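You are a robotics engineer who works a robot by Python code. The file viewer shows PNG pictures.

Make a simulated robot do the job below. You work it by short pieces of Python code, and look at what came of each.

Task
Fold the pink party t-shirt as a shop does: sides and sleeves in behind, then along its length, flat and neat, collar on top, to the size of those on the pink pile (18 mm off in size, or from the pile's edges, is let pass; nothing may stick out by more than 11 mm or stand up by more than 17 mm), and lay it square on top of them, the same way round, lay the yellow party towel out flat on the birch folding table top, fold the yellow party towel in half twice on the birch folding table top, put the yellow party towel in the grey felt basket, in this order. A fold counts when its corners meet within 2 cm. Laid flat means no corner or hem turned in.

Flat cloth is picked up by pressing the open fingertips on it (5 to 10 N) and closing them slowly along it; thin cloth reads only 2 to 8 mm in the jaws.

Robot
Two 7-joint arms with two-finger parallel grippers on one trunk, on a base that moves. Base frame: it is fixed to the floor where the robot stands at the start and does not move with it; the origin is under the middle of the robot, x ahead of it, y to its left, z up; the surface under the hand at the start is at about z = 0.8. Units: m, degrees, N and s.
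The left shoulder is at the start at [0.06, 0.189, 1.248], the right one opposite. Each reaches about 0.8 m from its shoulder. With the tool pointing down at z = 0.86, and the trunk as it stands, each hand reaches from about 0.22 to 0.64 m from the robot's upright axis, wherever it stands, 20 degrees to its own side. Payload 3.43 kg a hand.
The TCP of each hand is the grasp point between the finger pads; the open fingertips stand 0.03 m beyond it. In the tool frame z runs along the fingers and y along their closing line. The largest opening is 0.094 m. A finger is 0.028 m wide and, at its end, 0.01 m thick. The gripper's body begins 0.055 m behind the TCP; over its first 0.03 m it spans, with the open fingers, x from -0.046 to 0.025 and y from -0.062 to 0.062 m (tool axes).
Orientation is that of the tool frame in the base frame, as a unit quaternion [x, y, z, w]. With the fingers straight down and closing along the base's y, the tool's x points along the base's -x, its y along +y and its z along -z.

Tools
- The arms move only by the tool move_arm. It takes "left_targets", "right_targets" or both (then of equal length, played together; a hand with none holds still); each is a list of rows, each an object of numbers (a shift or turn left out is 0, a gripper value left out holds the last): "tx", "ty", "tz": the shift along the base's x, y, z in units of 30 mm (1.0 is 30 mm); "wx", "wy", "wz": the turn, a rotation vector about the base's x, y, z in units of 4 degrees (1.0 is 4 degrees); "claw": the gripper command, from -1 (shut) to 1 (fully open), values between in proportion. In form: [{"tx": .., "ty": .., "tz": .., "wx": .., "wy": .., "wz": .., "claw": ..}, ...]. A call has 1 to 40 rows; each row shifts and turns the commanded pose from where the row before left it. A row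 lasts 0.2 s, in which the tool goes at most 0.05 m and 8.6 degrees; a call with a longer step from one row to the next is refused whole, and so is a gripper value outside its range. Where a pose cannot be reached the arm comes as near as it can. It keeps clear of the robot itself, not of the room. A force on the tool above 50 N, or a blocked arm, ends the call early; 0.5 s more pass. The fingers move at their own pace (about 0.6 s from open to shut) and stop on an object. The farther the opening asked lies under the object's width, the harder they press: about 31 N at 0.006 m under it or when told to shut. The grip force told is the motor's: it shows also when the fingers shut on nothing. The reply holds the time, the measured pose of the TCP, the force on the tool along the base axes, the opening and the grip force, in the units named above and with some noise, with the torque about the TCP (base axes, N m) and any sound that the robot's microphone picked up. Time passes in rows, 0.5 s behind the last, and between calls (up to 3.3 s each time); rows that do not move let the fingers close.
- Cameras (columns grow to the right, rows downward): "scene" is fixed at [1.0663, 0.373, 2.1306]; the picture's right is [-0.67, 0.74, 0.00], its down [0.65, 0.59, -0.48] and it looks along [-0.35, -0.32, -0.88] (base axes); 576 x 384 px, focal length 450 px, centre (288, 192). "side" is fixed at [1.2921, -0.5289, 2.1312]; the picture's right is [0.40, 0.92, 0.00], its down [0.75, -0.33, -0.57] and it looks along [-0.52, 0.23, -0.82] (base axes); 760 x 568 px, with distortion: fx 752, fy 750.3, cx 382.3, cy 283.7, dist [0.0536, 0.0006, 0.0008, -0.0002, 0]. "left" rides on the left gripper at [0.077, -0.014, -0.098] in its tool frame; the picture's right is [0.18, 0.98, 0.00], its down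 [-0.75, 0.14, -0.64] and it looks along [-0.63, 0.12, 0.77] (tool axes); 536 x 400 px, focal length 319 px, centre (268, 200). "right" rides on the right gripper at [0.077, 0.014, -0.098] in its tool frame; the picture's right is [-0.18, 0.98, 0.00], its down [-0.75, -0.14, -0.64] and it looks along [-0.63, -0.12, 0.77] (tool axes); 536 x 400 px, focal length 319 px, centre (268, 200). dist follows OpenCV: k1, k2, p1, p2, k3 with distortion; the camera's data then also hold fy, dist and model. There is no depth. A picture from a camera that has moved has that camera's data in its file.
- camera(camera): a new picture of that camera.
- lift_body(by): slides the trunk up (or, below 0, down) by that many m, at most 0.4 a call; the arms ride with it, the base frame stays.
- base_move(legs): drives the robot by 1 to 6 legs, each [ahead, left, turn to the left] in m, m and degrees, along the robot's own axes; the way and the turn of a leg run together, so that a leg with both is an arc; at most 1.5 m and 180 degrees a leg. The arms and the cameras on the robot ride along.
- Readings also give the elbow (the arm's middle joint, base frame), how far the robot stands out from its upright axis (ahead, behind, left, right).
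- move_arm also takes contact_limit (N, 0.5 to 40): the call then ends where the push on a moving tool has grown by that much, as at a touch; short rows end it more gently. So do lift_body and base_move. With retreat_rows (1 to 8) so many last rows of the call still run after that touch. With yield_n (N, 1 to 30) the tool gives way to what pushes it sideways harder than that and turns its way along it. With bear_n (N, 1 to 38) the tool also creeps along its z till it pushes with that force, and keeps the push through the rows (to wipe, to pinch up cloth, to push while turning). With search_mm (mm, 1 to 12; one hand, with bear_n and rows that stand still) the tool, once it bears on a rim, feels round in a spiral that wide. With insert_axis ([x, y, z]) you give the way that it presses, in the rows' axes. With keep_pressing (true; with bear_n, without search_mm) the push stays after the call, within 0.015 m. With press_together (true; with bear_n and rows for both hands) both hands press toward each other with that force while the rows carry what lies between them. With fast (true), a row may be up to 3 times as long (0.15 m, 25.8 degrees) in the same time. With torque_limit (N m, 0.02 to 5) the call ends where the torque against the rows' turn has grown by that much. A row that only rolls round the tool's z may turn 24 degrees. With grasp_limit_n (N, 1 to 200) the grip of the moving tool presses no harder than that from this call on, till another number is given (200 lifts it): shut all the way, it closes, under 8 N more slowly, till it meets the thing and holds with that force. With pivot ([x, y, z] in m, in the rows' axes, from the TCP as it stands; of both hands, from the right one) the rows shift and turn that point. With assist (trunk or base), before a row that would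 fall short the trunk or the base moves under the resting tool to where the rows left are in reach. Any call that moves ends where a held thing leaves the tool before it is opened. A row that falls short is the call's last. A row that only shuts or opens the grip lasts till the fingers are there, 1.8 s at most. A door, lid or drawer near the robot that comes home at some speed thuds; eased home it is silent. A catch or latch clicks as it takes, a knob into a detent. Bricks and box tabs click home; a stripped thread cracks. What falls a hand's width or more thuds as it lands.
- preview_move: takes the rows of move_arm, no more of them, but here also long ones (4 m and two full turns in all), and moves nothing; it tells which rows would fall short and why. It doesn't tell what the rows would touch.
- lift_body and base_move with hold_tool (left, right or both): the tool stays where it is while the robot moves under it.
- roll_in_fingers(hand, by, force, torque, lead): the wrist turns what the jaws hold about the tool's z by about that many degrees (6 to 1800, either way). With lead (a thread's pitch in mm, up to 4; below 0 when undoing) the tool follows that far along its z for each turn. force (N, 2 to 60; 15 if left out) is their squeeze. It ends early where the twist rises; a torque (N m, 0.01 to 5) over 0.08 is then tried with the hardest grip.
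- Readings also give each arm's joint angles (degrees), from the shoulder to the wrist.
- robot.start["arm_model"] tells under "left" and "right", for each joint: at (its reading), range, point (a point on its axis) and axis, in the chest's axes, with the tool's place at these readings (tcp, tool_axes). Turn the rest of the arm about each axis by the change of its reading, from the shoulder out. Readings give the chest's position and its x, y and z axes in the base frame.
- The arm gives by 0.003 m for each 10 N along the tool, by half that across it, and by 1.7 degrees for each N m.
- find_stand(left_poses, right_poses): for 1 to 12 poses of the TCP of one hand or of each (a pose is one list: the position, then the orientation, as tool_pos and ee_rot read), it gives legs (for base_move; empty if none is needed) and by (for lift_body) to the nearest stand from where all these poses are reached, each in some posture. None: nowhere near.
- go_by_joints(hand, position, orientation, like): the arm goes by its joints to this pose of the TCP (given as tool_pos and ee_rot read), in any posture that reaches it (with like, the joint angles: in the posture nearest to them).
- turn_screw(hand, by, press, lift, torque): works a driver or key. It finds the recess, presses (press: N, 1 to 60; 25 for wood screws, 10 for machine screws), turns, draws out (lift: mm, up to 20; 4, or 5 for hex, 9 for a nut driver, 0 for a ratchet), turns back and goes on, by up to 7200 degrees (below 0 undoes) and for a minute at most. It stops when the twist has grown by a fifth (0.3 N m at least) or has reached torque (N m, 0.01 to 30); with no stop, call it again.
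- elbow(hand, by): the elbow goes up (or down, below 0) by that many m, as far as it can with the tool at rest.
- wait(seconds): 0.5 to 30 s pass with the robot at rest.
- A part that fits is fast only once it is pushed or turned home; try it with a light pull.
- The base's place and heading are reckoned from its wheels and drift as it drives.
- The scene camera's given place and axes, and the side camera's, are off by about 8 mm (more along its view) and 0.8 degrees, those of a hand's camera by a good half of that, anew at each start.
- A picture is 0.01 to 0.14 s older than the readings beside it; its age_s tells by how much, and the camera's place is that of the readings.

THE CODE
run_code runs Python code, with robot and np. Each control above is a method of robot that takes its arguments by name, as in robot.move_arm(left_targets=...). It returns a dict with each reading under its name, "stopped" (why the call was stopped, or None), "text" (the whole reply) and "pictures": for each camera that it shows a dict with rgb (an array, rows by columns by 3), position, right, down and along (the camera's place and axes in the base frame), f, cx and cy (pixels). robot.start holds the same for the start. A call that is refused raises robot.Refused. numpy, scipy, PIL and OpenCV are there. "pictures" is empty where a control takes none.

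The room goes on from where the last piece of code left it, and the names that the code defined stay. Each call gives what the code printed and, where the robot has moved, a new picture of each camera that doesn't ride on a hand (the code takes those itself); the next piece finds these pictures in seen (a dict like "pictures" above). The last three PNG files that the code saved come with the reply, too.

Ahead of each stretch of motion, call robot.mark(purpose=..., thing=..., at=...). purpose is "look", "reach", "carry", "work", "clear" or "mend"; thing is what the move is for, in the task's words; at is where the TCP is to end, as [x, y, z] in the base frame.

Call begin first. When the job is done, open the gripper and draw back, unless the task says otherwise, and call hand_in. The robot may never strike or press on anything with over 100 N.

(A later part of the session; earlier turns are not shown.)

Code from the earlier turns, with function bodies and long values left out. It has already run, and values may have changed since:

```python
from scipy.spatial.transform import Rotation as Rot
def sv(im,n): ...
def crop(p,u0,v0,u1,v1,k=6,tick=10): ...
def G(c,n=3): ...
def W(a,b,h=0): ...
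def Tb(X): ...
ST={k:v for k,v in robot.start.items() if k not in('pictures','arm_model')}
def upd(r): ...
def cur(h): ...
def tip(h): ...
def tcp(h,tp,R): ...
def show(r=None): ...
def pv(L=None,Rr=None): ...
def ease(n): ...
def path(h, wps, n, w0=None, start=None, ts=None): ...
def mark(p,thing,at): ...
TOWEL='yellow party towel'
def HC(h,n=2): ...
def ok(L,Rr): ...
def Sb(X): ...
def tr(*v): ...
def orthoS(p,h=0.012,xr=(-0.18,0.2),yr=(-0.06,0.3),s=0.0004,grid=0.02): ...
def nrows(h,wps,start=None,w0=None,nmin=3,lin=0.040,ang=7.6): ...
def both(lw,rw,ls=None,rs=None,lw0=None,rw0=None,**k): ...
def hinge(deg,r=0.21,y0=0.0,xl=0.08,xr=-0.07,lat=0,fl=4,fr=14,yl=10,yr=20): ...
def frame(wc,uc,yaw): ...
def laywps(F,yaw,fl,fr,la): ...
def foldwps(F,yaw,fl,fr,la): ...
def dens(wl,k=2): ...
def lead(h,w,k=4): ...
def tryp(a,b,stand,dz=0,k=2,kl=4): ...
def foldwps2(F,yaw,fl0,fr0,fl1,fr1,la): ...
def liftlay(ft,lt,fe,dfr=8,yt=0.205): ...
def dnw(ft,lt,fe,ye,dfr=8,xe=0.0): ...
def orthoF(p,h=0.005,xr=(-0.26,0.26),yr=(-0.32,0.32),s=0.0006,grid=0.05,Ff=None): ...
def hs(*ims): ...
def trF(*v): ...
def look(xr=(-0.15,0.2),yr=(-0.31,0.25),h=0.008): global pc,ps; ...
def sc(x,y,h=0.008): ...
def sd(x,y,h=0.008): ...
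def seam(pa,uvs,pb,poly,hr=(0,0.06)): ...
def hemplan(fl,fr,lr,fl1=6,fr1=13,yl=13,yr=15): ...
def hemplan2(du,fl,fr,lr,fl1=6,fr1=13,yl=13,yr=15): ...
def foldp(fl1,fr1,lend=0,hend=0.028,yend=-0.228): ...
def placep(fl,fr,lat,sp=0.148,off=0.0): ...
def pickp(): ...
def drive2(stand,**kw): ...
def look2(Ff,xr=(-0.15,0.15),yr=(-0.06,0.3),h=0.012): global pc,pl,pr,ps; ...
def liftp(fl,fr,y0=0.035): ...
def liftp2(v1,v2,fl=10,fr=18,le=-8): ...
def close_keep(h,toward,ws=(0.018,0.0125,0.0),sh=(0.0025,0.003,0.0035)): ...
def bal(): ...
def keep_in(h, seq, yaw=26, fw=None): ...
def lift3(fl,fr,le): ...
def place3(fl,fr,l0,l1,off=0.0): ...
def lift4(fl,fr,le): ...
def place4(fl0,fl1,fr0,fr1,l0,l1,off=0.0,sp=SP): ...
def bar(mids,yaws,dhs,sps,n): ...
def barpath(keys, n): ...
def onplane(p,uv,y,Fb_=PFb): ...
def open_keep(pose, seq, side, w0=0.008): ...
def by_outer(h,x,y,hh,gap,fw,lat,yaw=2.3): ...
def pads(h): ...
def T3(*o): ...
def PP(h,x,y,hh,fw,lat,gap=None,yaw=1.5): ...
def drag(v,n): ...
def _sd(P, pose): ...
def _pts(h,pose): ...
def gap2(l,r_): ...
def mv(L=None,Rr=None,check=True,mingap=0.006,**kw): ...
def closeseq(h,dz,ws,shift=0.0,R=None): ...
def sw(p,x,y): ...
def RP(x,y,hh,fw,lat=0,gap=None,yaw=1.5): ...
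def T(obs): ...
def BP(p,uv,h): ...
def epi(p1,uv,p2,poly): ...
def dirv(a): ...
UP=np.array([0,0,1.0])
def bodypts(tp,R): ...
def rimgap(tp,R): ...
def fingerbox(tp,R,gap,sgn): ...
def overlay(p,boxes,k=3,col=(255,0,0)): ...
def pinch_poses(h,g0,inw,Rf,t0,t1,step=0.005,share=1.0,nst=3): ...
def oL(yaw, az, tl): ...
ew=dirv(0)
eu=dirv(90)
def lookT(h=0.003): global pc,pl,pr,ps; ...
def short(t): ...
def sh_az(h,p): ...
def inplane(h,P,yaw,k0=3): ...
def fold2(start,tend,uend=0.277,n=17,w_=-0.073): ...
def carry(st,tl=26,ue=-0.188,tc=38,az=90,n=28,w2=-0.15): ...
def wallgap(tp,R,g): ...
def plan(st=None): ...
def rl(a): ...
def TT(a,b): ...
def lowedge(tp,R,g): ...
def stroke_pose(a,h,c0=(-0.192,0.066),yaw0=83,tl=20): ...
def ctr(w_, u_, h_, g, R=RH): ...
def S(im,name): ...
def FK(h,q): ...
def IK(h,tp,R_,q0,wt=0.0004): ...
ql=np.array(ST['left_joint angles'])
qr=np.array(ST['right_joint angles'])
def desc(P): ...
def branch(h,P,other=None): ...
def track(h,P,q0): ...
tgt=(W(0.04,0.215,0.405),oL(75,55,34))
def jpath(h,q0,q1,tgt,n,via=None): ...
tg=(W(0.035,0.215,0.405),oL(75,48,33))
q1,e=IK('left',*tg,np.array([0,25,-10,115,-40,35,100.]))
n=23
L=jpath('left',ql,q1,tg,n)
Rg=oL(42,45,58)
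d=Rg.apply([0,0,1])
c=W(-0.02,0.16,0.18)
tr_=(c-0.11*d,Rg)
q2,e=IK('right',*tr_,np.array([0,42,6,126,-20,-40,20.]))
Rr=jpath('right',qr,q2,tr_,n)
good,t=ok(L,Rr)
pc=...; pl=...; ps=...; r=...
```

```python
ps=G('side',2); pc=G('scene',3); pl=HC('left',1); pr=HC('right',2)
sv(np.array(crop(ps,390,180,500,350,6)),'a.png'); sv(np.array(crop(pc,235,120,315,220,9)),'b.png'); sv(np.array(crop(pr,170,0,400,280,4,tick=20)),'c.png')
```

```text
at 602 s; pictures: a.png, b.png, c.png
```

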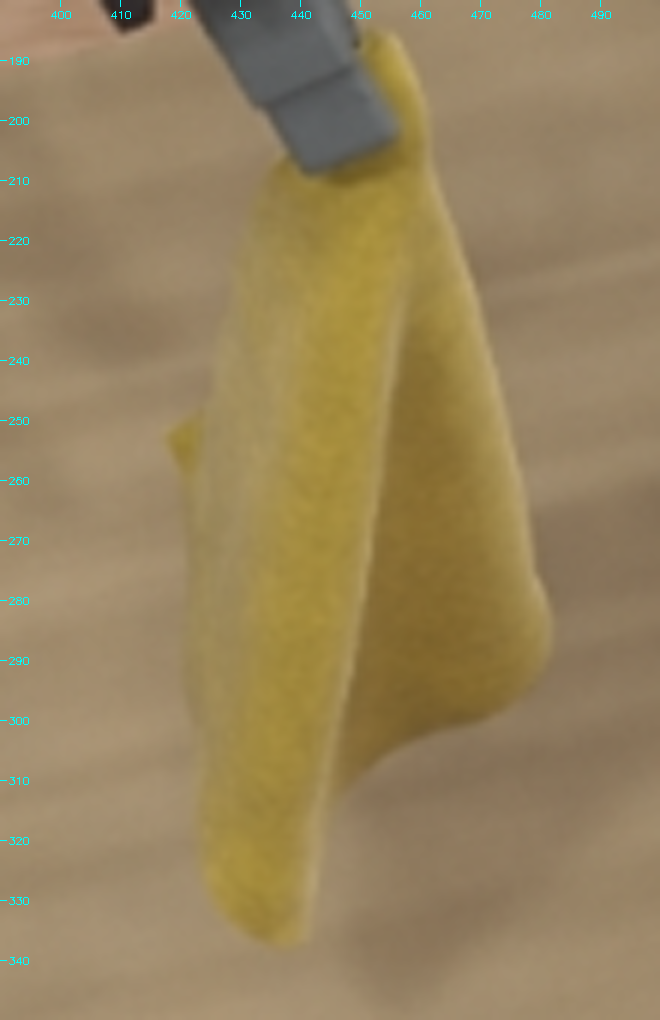

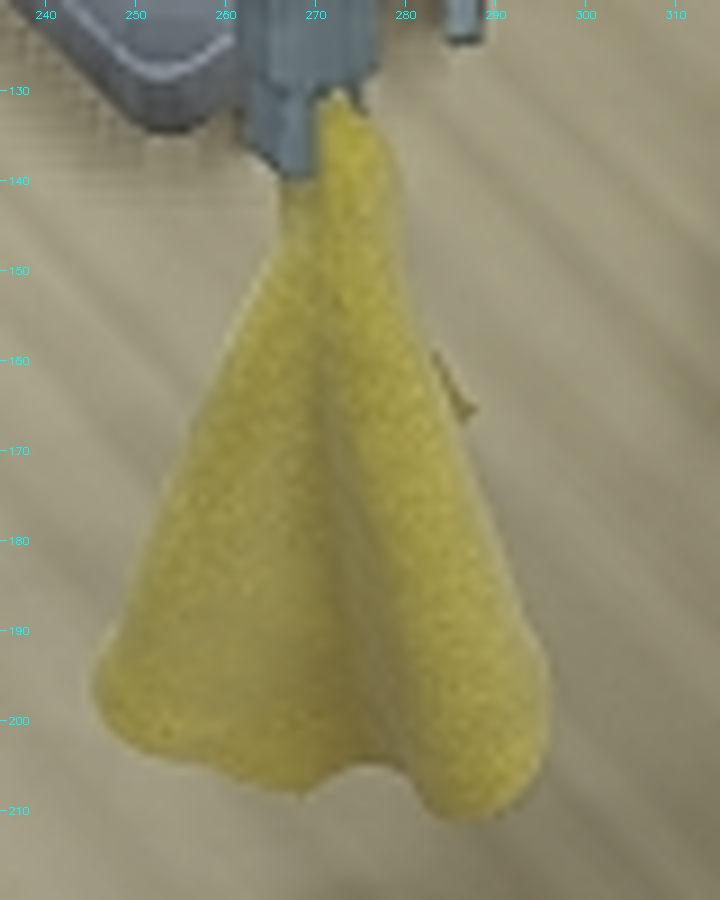

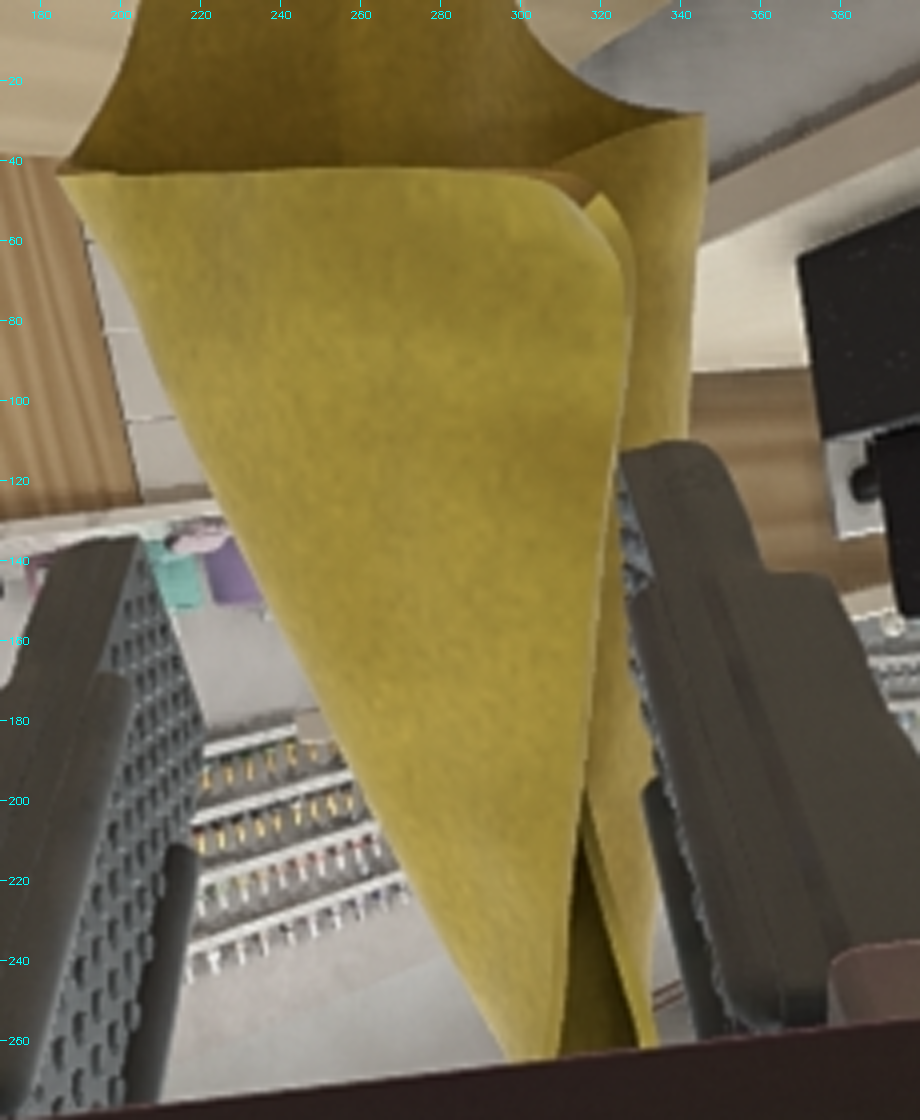

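```python
print('A',T([(pr,(319,48)),(ps,(417.8,252))]),T([(pr,(319,48)),(pc,(287.7,165.5))]),T([(pc,(287.7,165.5)),(ps,(417.8,252))]))
print('flute left',epi(pr,(185,43),ps,[(424,320),(428,332),(436,337),(441,336)]),epi(pr,(185,43),pc,[(245,195),(248,201),(255,205)]))
print('flute right',epi(pr,(345,28),ps,[(478,270),(482,285),(478,295),(470,300)]),epi(pr,(345,28),pc,[(295,190),(296,200),(292,208),(286,211)]))
print('edge',epi(pc,(283.5,159),pr,[(319,48),(326,58),(328,75),(325,110),(317,190)]))
print('edge side',epi(ps,(424,248),pr,[(319,48),(326,58),(328,75),(325,110),(317,190)]))
print('edge side low',epi(ps,(422,262),pr,[(319,48),(315,46),(305,42),(280,41),(240,42)]))
print('edge side low',epi(ps,(421,280),pr,[(319,48),(315,46),(305,42),(280,41),(240,42)]))
print('edge side low',epi(ps,(423,300),pr,[(319,48),(315,46),(305,42),(280,41),(240,42),(200,42)]))
print('edge side up',epi(ps,(429,222),pr,[(325,110),(317,190),(310,260)]))
print(Tb(pr['position']))
```

```text
A (array([-0.0453,  0.1931,  0.175 ]), [0.0027, 0.0027]) (array([-0.043 ,  0.1966,  0.1723]), [0.0028, 0.0028]) (array([-0.0479,  0.1966,  0.1711]), [0.0022, 0.0022])
flute left (array([0.0965, 0.1656, 0.1169]), 0.0032) (array([0.1016, 0.1653, 0.1138]), 0.0003)
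flute right (array([0.0118, 0.3033, 0.1281]), 0.0) (array([0.0028, 0.2906, 0.1328]), 0.0)
edge (array([-0.0275,  0.1995,  0.2274]), 0.0001)
edge side (array([-0.035 ,  0.2024,  0.2007]), 0.0)
edge side low (array([-0.0298,  0.1979,  0.1647]), 0.0)
edge side low (array([0.0011, 0.1856, 0.1514]), 0.0003)
edge side low (array([0.0372, 0.1776, 0.138 ]), 0.0003)
edge side up (array([0.0052, 0.1931, 0.3278]), 0.0002)
[-0.20226423  0.00292928  0.24084931]
at 602 s; pictures: none, as the robot has not moved
```

```python
Rg=oL(10,10,65); d=Rg.apply([0,0,1]); g=W(-0.016,0.196,0.184)
pre=g-0.058*d
wps=[(W(-0.085,0.15,0.222),oL(22,23,62),0.044),(pre,Rg,0.038)]
n=nrows('right',wps,lin=0.03,ang=6); Rr=path('right',wps,n); desc(Rr)
print(track('right',Rr+[(g,Rg)],ST['right_joint angles']).round(0)[[0,-2,-1]])
good,t=ok(None,Rr+[(g,Rg,None)]); print(short(t))
if good:
    mark('mend',TOWEL,g)
    r=mv(None,Rr)
    ps=G('side',1); pr=HC('right',1); pc=G('scene',2)
    sv(np.array(crop(ps,370,170,500,350,5)),'a.png'); sv(np.array(crop(pr,130,0,430,280,3,tick=20)),'c.png')
```

```text
[-0.088  0.099  0.237] tilt 58 az 43 camaz -142
[-0.088  0.109  0.234] tilt 59 az 39 camaz -145
[-0.088  0.121  0.231] tilt 60 az 35 camaz -149
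[-0.087  0.134  0.227] tilt 61 az 29 camaz -154
[-0.085  0.148  0.223] tilt 62 az 24 camaz -159
[-0.082  0.162  0.218] tilt 63 az 19 camaz -162
[-0.076  0.173  0.214] tilt 64 az 15 camaz -166
[-0.071  0.182  0.211] tilt 65 az 12 camaz -168
[-0.068  0.187  0.209] tilt 65 az 10 camaz -170
[[-28.  25.  46. 116. -13. -64.   1.   0.]
 [-61.  43.  39.  90.  54. -61.  -7.   0.]
 [-55.  51.  36.  81.  50. -57. -10.   0.]]
every row is in reach
left tip [0.0344 0.215  0.405 ] F [0.9, 0.9, -0.8] w 0.0029 gf 18.8 J [-16.0, 33.8, -15.1, 108.6, -43.7, 45.3, 119.7]
right tip [-0.0672  0.1874  0.2083] F [-0.5, -0.7, 1.5] w 0.0374 gf 0.0 J [-60.9, 40.3, 44.1, 87.0, 54.6, -59.9, -7.8]
t 605.0 base [0.0501, -0.2356, -6.2] chest [0.0477, -0.2325, 1.2697]
at 605 s; pictures: scene, side, a.png, c.png
```

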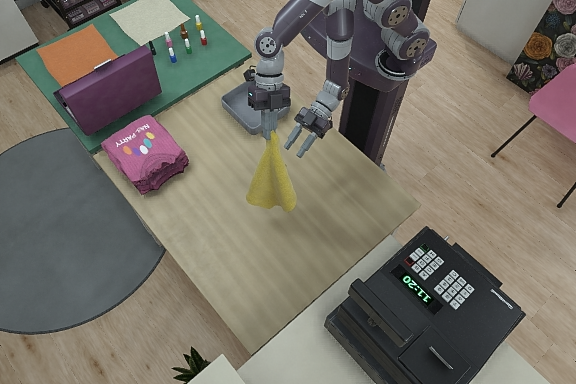

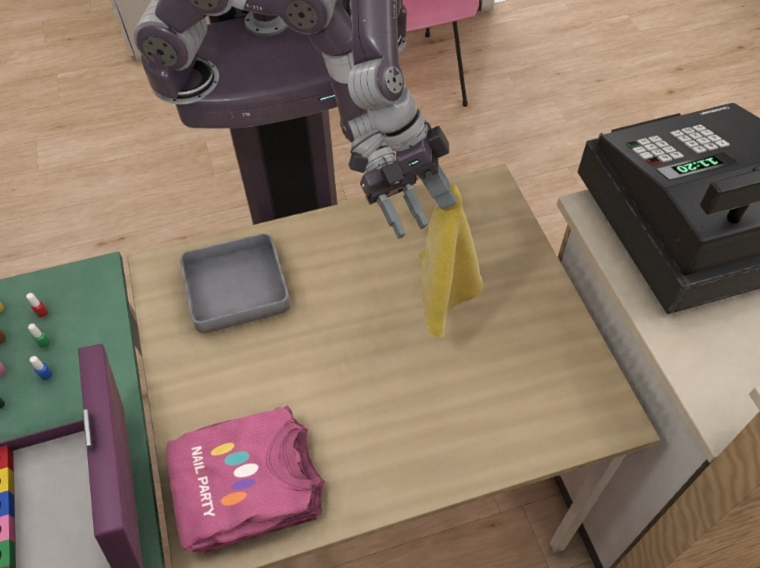

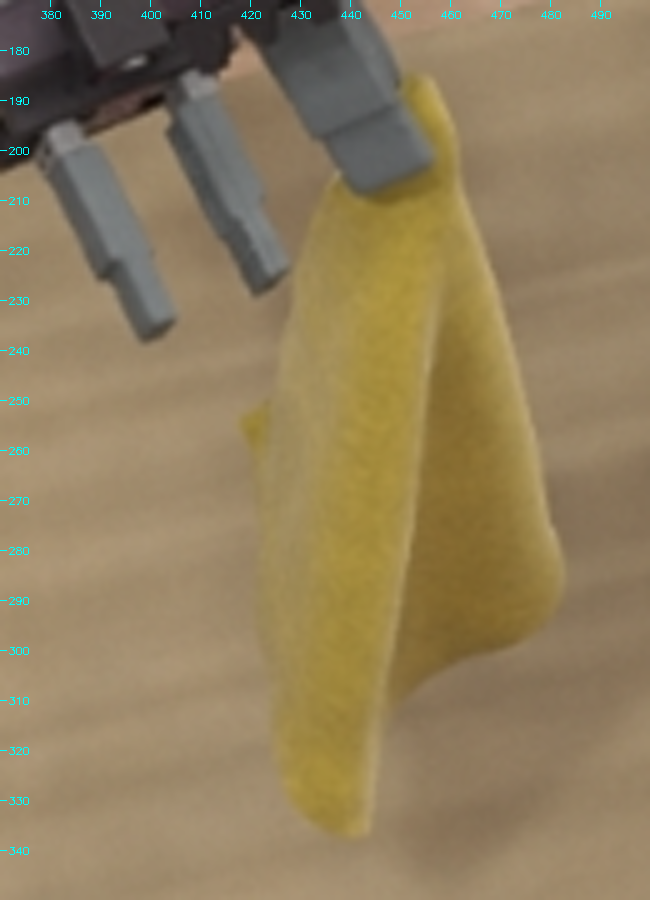

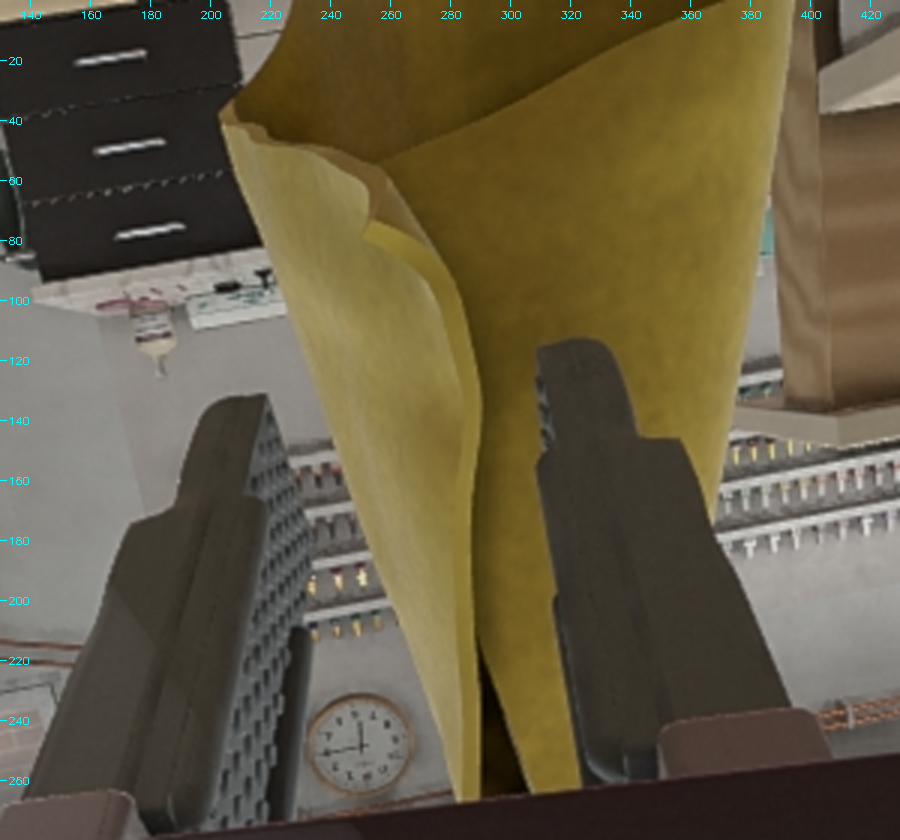

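```python
show()
print('A',T([(pr,(253,75)),(ps,(418.3,254))]))
print('edge',epi(ps,(424,250),pr,[(253,75),(270,85),(282,105),(287,135),(286,170),(286,220)]))
for X in [g]:
    print('planned')
im=overlay(pr,[fingerbox(g,Rg,0.038,1),fingerbox(g,Rg,0.038,-1)],k=3)
sv(im[0:840,390:1290],'c.png')
im=overlay(ps,[fingerbox(g,Rg,0.038,1),fingerbox(g,Rg,0.038,-1)],k=6); sv(im[170*6:350*6,370*6:500*6],'a.png')
```

```text
left tip [0.0344 0.215  0.405 ] F [0.9, 0.9, -0.8] w 0.0029 gf 18.8 J [-16.0, 33.8, -15.1, 108.6, -43.7, 45.3, 119.7]
right tip [-0.0672  0.1874  0.2083] F [-0.5, -0.7, 1.5] w 0.0374 gf 0.0 J [-60.9, 40.3, 44.1, 87.0, 54.6, -59.9, -7.8]
t 605.0 base [0.0501, -0.2356, -6.2] chest [0.0477, -0.2325, 1.2697]
A (array([-0.0426,  0.1913,  0.1742]), [0.0033, 0.0033])
edge (array([-0.033 ,  0.2018,  0.1971]), 0.0001)
planned
at 605 s; pictures: c.png, a.png
```

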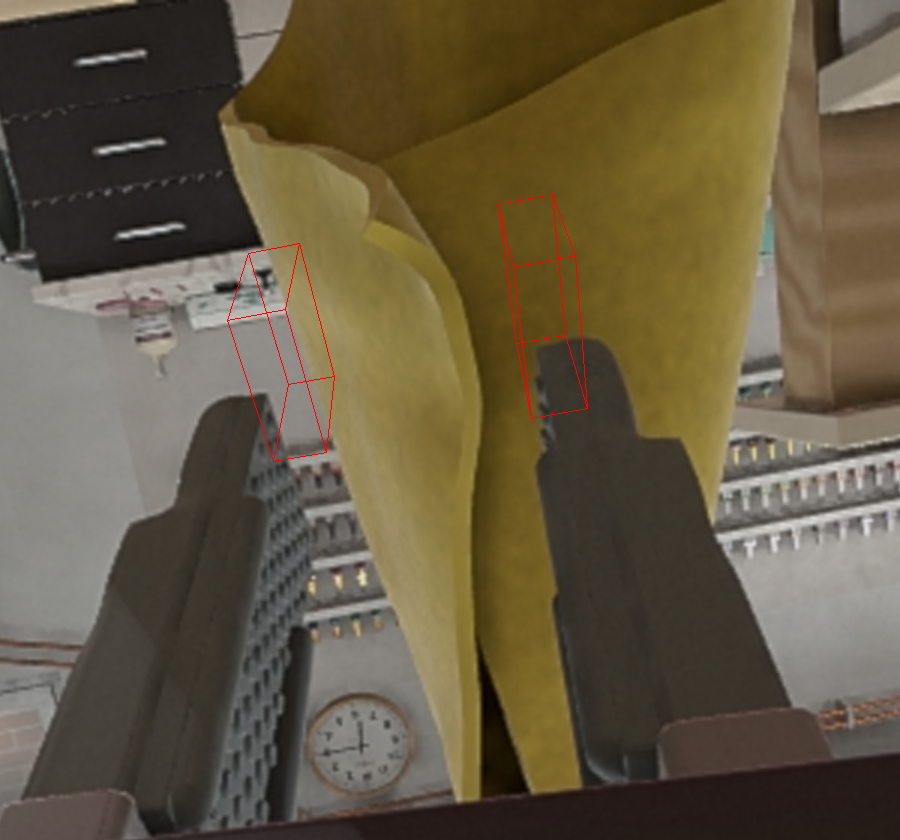

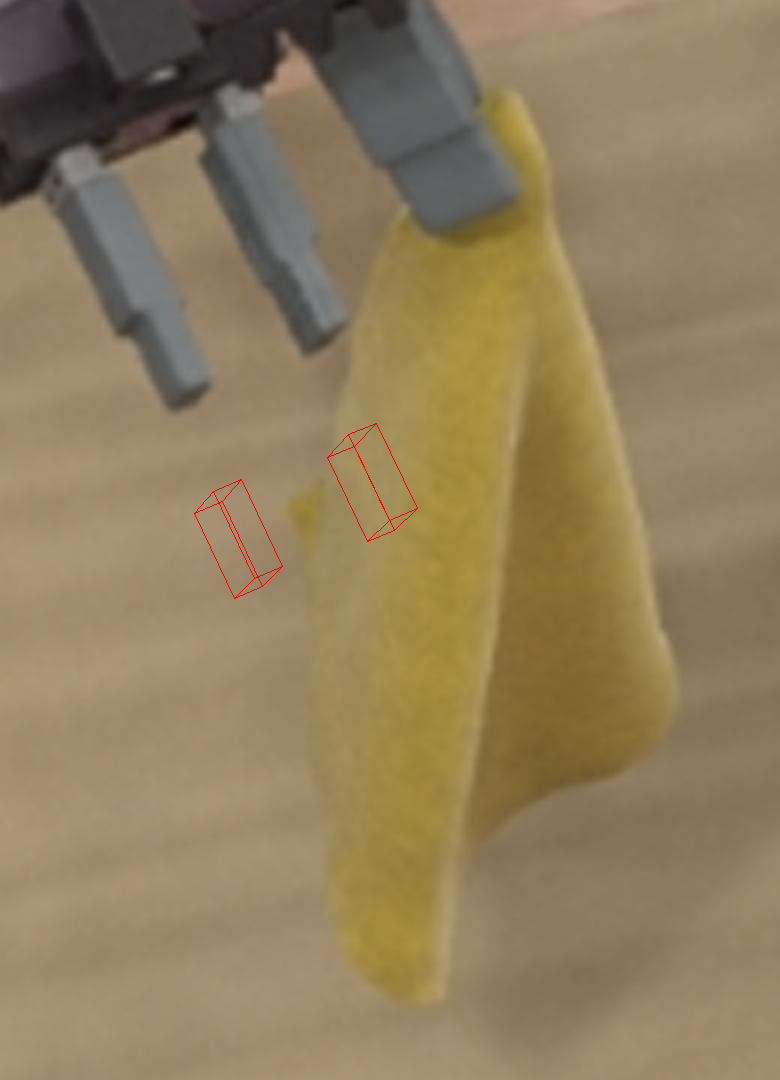

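```python
g=W(-0.014,0.197,0.182)
P=path('right',[(g,Rg,None)],5)
P=[(p_,r_,w_) for (p_,r_,_),w_ in zip(P,[None,None,None,0.034,0.026])]+[(g,Rg,0.0)]+[(g,Rg,None)]*2
mark('mend',TOWEL,g)
r=mv(None,P,grasp_limit_n=20)
ps=G('side',1); pr=HC('right',1); pc=G('scene',2)
sv(np.array(crop(ps,370,170,500,350,5)),'a.png'); sv(np.array(crop(pr,130,0,430,280,3,tick=20)),'c.png')
```

```text
left tip [0.0346 0.2153 0.405 ] F [0.9, 0.6, -0.8] w 0.0029 gf 18.1 J [-16.0, 33.8, -15.1, 108.7, -43.7, 45.3, 119.8]
right tip [-0.0145  0.1972  0.182 ] F [-0.3, -0.7, 1.5] w 0.0031 gf 21.0 J [-54.7, 49.6, 39.9, 77.0, 51.3, -55.9, -11.9]
t 608.8 base [0.0501, -0.2356, -6.2] chest [0.0479, -0.2322, 1.2699]
at 609 s; pictures: scene, side, a.png, c.png
```

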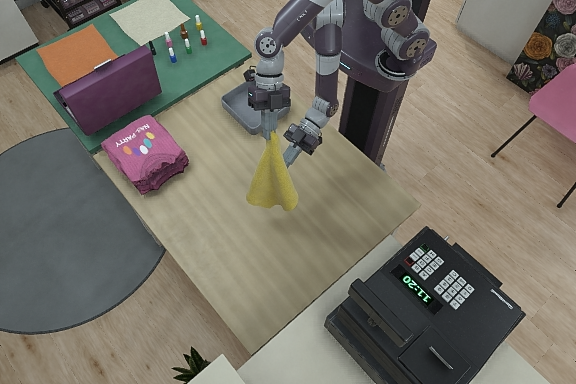

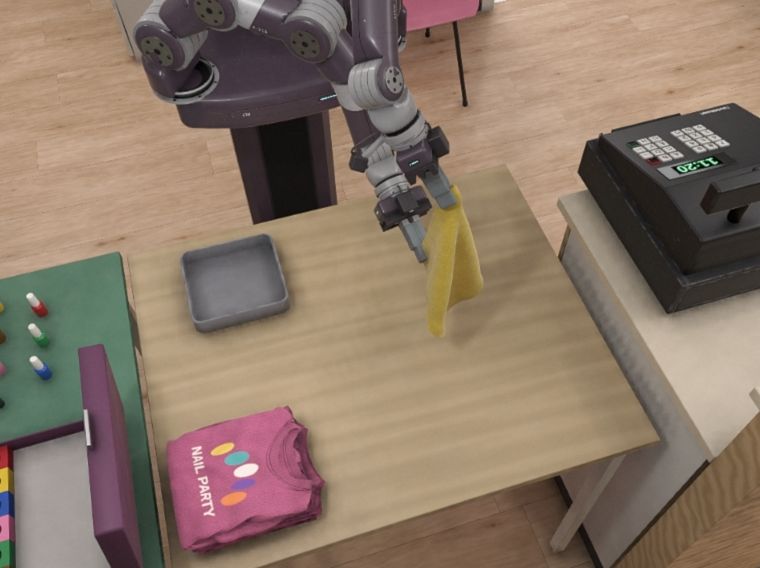

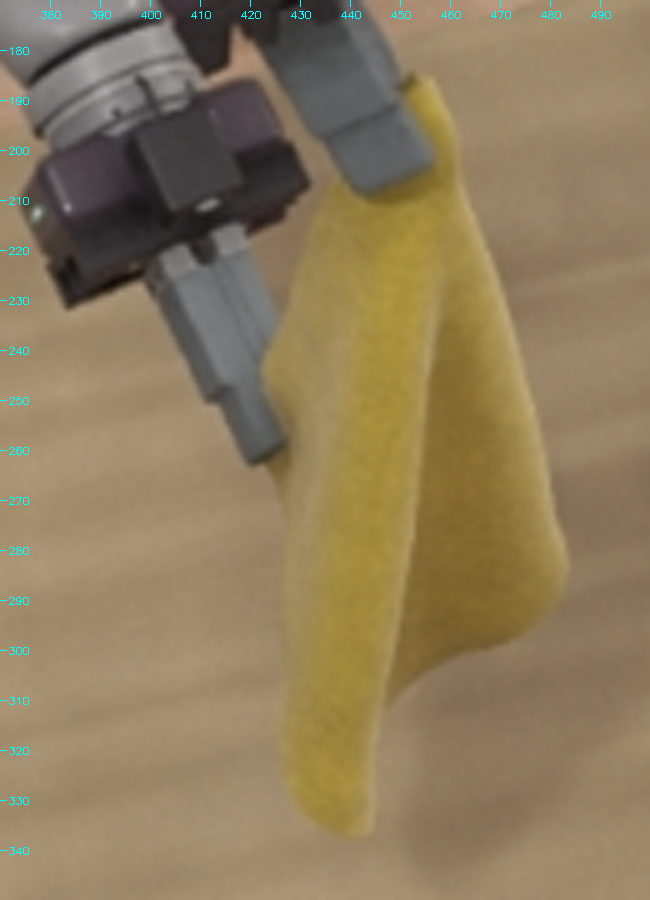

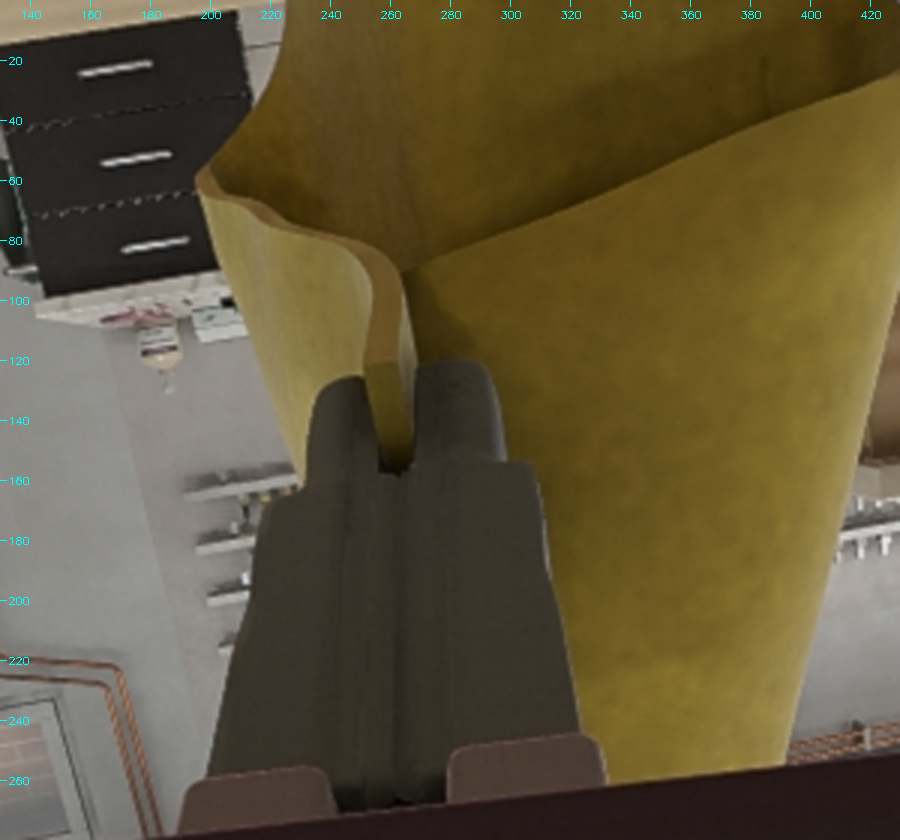

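```python
import linecache
ks=sorted([k for k in linecache.cache if k.startswith('code')],key=lambda k:int(k[4:]))
def ip(h,w_,u_,h_,yaw,t,daz=0):
    p=W(w_,u_,h_); return (p,oL(yaw,sh_az(h,p)+daz,t),None)
for tr0,dz in [(44,-8),(36,0),(28,0)]:
    lw=[(W(0.055,0.245,0.385),oL(82,25,30),None),ip('left',0.08,0.263,0.335,90,30)]
    rw=[(W(0.0,0.135,0.225),oL(42,28,54),None),(W(0.04,0.07,0.285),oL(72,26,48),None),ip('right',0.08,0.042,0.33,90,tr0,dz)]
    L,Rr=both(lw,rw)
    prof=[(0.055,0.255),(-0.045,0.15),(-0.14,0.06),(-0.20,0.014)]
    lD=[ip('left',w_,0.265,h_+0.002,90,30) for w_,h_ in prof]
    rD=[ip('right',w_,0.04,h_-0.003,90,t,dz2) for (w_,h_),t,dz2 in zip(prof,np.linspace(tr0,30,5)[1:],(dz,dz-3,-8,-14))]
    L2,R2=both(lD,rD,ls=L[-1],rs=Rr[-1],lin=0.03)
    print(len(L),len(L2),np.round([np.linalg.norm(a[0]-b[0]) for a,b in zip(L,Rr)],3),round(min(gap2(a,b) for a,b in zip(L+L2,Rr+R2)),3))
    k=40-len(L); idx=np.linspace(0,len(L2)-1,min(k,len(L2))).round().astype(int)
    print(short(pv(L+[L2[i] for i in idx],Rr+[R2[i] for i in idx])['text']))
    print(track('right',Rr+R2,ST['right_joint angles']).round(0)[3::5])
print(track('left',L+L2,ST['left_joint angles']).round(0)[3::4])
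```

```text
15 21 [0.226 0.221 0.216 0.21  0.205 0.201 0.199 0.199 0.201 0.204 0.208 0.212 0.215 0.219 0.221] 0.078
every row is in reach
[[ -43.   37.   43.   90.   26.  -49.  -14.    0.]
 [ -25.   21.   40.   98.   -2.  -28.  -38.    0.]
 [ -23.   19.   33.   91.   43.   -9. -110.    0.]
 [ -23.   23.   35.   90.   35.  -12. -104.    0.]
 [ -27.   29.   43.   96.   19.  -27.  -82.    0.]
 [ -33.   40.   51.   98.   11.  -44.  -66.    0.]
 [ -43.   51.   55.   95.   12.  -51.  -57.    0.]]
15 21 [0.226 0.221 0.216 0.21  0.205 0.201 0.199 0.199 0.201 0.204 0.207 0.211 0.215 0.219 0.221] 0.082
right hand: row 14, 28 (row 14: the arm can't take that pose from this posture; short by 0.006 m and 2.0 degrees; another posture of the arm reaches the last pose)
[[ -43.   37.   43.   90.   26.  -50.  -14.    0.]
 [ -25.   21.   40.   98.   -2.  -28.  -37.    0.]
 [ -19.   25.   21.   93. -162.   -3.   94.    0.]
 [ -20.   45.   -7.  111.   -4.   -4.  -66.    0.]
 [ -23.   51.    1.  120.    2.  -25.  -69.    0.]
 [ -32.   63.   10.  124.    6.  -49.  -63.    0.]
 [ -43.   75.   15.  121.   11.  -61.  -55.    0.]]
15 21 [0.226 0.221 0.216 0.21  0.205 0.201 0.199 0.199 0.201 0.204 0.208 0.212 0.216 0.219 0.221] 0.079
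right hand: row 13, 15, 25 (row 13: the arm can't take that pose from this posture; short by 0.013 m and 5.0 degrees; another posture of the arm reaches the last pose)
[[ -43.   37.   43.   90.   25.  -49.  -14.    0.]
 [ -25.   21.   39.   98.   -3.  -27.  -38.    0.]
 [ -18.   43.  -11.  106. -162.  -12.   93.    4.]
 [ -19.   48.  -12.  108. -162.   -7.   92.    2.]
 [ -23.   53.   -5.  120.    3.  -16.  -69.    0.]
 [ -31.   64.    4.  126.    6.  -44.  -63.    0.]
 [ -42.   77.   10.  124.   11.  -60.  -55.    0.]]
[[-11.  33. -15. 110. -40.  37. 118.   0.]
 [ -4.  33. -14. 112. -31.  24. 113.   0.]
 [  1.  37. -12. 111. -13.  15.  98.   0.]
 [  3.  39. -11. 111.  -1.  10.  87.   0.]
 [  3.  43.  -7. 116.   3.  -2.  83.   0.]
 [  4.  47.   0. 125.   0. -23.  85.   0.]
 [  5.  58.   9. 131.   0. -48.  84.   0.]
 [  6.  72.  16. 129.   0. -67.  83.   0.]
 [  8.  81.  20. 126.   0. -77.  82.   0.]]
at 609 s; pictures: scene, side
```

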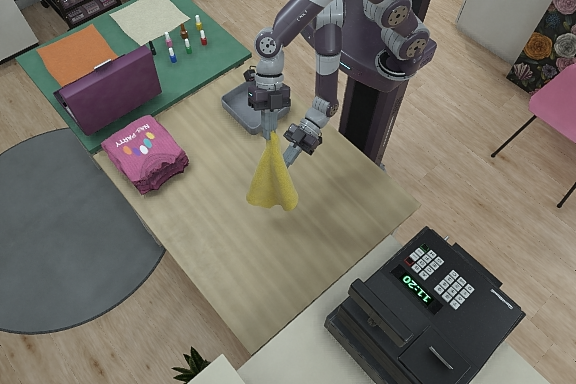

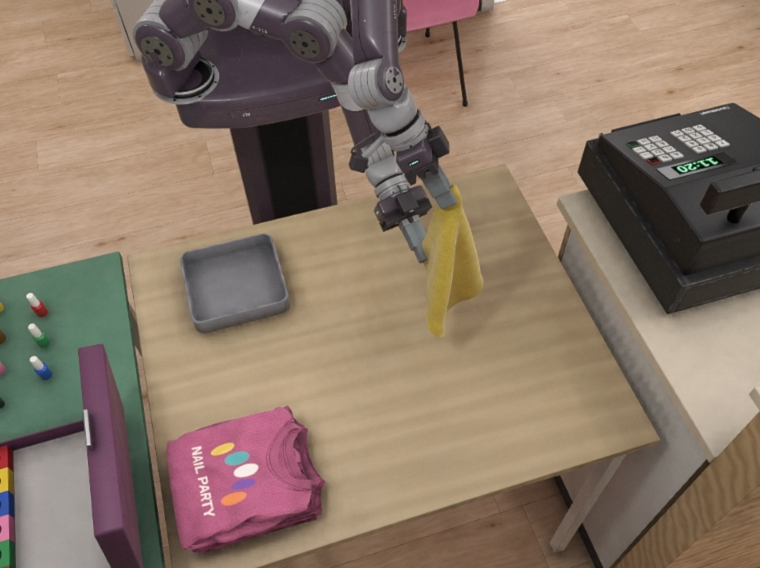

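```python
tr0,dz=46,-6
lw=[(W(0.055,0.245,0.385),oL(82,25,30),None),ip('left',0.08,0.263,0.335,90,32)]
rw=[(W(0.0,0.128,0.225),oL(42,28,54),None),(W(0.04,0.062,0.285),oL(72,26,49),None),ip('right',0.08,0.040,0.33,90,tr0,dz)]
L,Rr=both(lw,rw,lin=0.034,ang=6.8)
print(np.round([np.linalg.norm(a[0]-b[0]) for a,b in zip(L,Rr)],3))
good,t=ok(L,Rr); print(short(t))
if good:
    mark('carry',TOWEL,rw[-1][0])
    r=mv(L,Rr); print(r['stopped'])
    ps=G('side',1); pc=G('scene',2); pr=HC('right',1); pl=HC('left',1)
    sv(hs(crop(ps,290,170,530,400,3),crop(pc,190,100,340,260,4)),'a.png')
    sv(np.hstack([pl['rgb'],pr['rgb']]),'b.png')
```

```text
[0.226 0.223 0.219 0.214 0.211 0.207 0.206 0.205 0.206 0.208 0.21  0.213 0.215 0.218 0.22  0.222 0.223]
every row is in reach
left tip [0.08   0.261  0.3347] F [0.1, -2.5, -0.5] w 0.0029 gf 18.8 J [3.2, 37.4, -10.1, 112.3, 1.8, 8.6, 84.7]
right tip [0.0791 0.0409 0.3297] F [0.2, 3.0, 0.6] w 0.0031 gf 20.9 J [-22.2, 23.4, 23.0, 99.0, 29.6, -12.4, -98.9]
t 612.6 base [0.0501, -0.2356, -6.2] chest [0.0486, -0.2327, 1.2696]
None
at 613 s; pictures: scene, side, a.png, b.png
```

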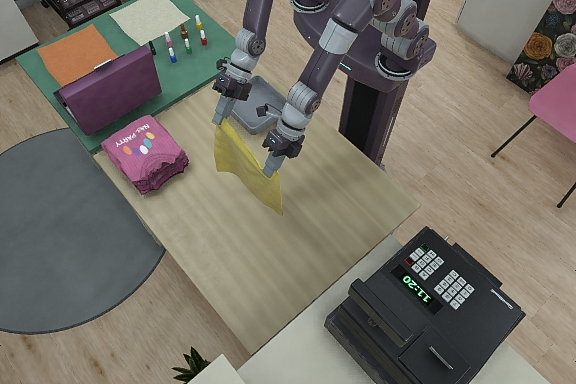

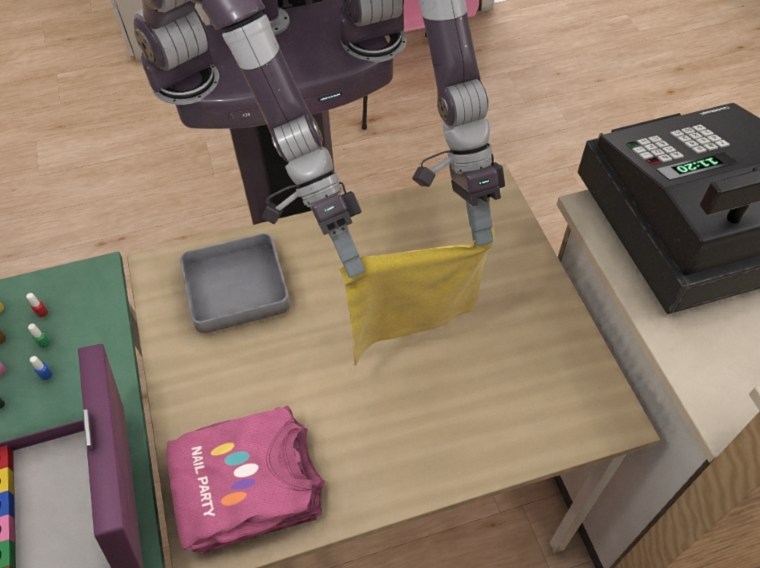

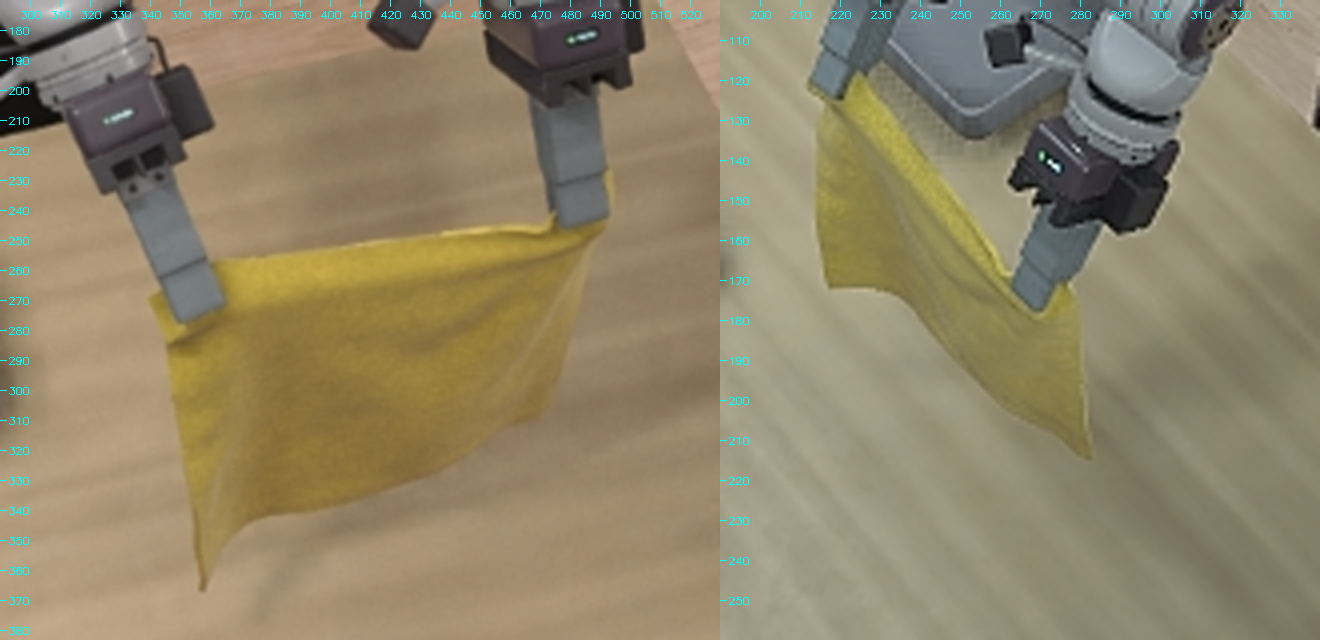

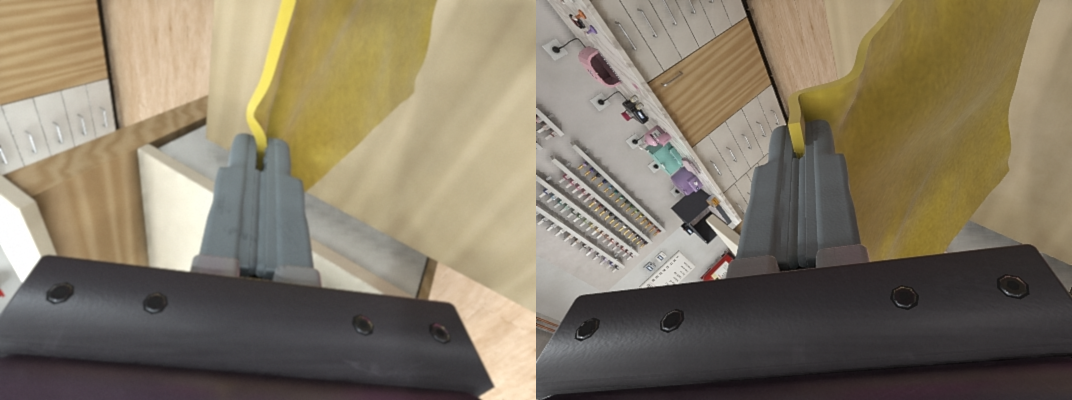

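```python
ps=G('side',1); pc=G('scene',2)
sv(hs(crop(ps,330,215,510,385,4),crop(pc,205,110,295,225,6)),'a.png')
print('C',T([(ps,(472,310)),(pc,(283,215))]),'D',T([(ps,(357,366)),(pc,(217,172))]))
for uv in [(372,342),(400,338),(430,328),(450,317),(460,311)]:
    print(epi(ps,uv,pc,[(217,172),(230,172),(238,176),(245,184),(255,195),(265,203),(275,209),(283,215)]))
```

```text
C (array([0.0449, 0.2791, 0.0693]), [0.0017, 0.0017]) D (array([0.1091, 0.0256, 0.0872]), [0.0008, 0.0008])
(array([0.0818, 0.0644, 0.1086]), 0.0023)
(array([0.1428, 0.0973, 0.2094]), 0.0002)
(array([0.0636, 0.1854, 0.0738]), 0.0)
(array([0.071 , 0.2217, 0.108 ]), 0.0)
(array([0.0747, 0.2392, 0.1266]), 0.0)
at 614 s; pictures: a.png
```

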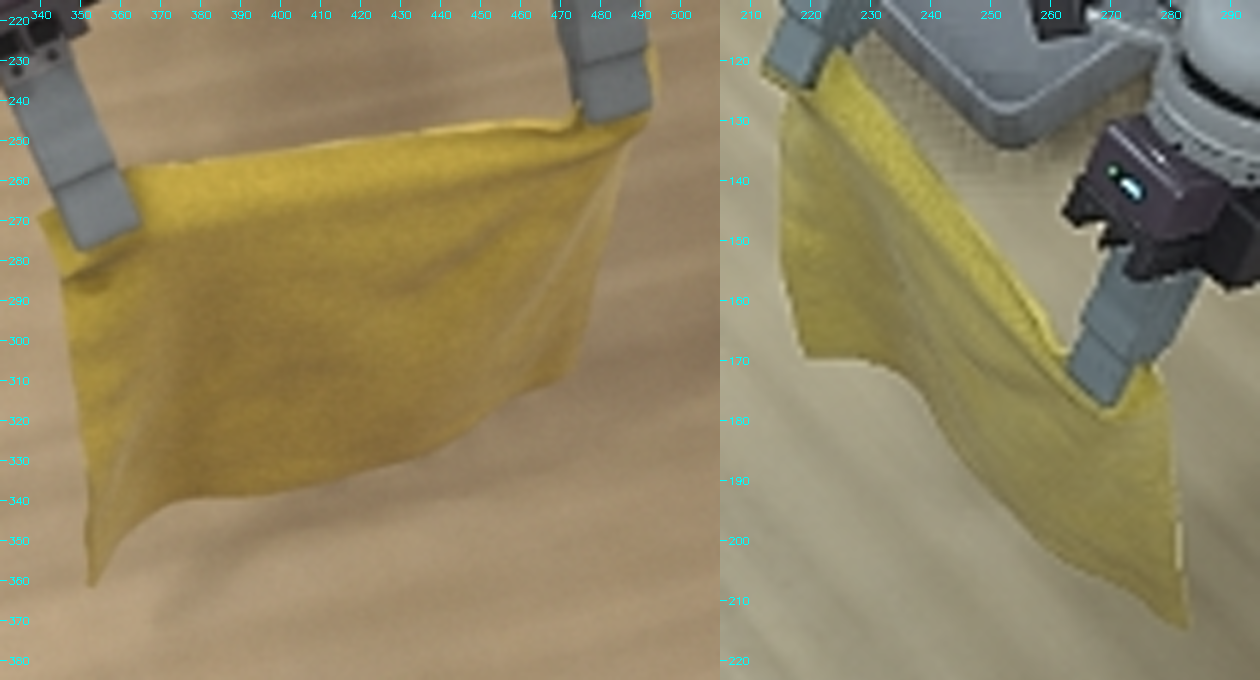

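```python
prof=[(0.058,0.268),(-0.045,0.163),(-0.14,0.065),(-0.198,0.014)]
lD=[ip('left',w_-0.003*(i+1),0.263,h_+0.003,90,31) for i,(w_,h_) in enumerate(prof)]
rD=[ip('right',w_,0.044,h_-0.003,90,t,dz2) for (w_,h_),t,dz2 in zip(prof,(42,38,34,30),(-6,-9,-12,-16))]
L,Rr=both(lD,rD,lin=0.03)
seq=[(0.001,0.002,0.014),(0.005,0.005,0.026),(0.013,0.009,0.036),(0.020,0.020,0.038),(0.020,0.036,0.038),(0.012,0.05,0.038)]; tls=[0,1.5,4,7,9,10]
Lr=[(lD[-1][0]-ew*a+UP*b+eu*a*0.15,oL(90,sh_az('left',lD[-1][0]),31-t),c) for (a,b,c),t in zip(seq,tls)]
Rrr=[(rD[-1][0]-ew*a+UP*b-eu*a*0.15,oL(90,sh_az('right',rD[-1][0])-16,30-t),c) for (a,b,c),t in zip(seq,tls)]
print(short(pv(L+Lr,Rr+Rrr)['text']), min(gap2(a,b) for a,b in zip(L+Lr,Rr+Rrr)), min(rimgap(a[0],a[1]) for a in Rr+Rrr))
good,t=ok(L,Rr); print(len(L),short(t))
if good:
    mark('carry',TOWEL,rD[-1][0])
    r=mv(L,Rr); print(r['stopped'])
    kt=dict(wr=(-0.28,0.12),ur=(-0.04,0.36),s=0.0006)
    lookT()
```

```text
left hand: row 25, 26, 27 (row 25: the arm would meet the robot's body; short by 0.006 m and 2.0 degrees; another posture of the arm reaches the last pose) 0.07449068695156078 0.05783756146302232
21 every row is in reach
left tip [-0.2114  0.2638  0.0174] F [0.6, -2.1, -0.6] w 0.0029 gf 19.0 J [8.8, 62.8, 50.8, 108.6, -0.9, -73.1, 81.3]
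right tip [-0.1974  0.0432  0.0119] F [0.2, 2.7, 0.9] w 0.0031 gf 20.9 J [-47.6, 51.8, 57.5, 92.1, 16.9, -50.6, -55.9]
t 619.0 base [0.0501, -0.2356, -6.2] chest [0.047, -0.2322, 1.2679]
None
at 619 s; pictures: scene, side, a.png, b.png
```

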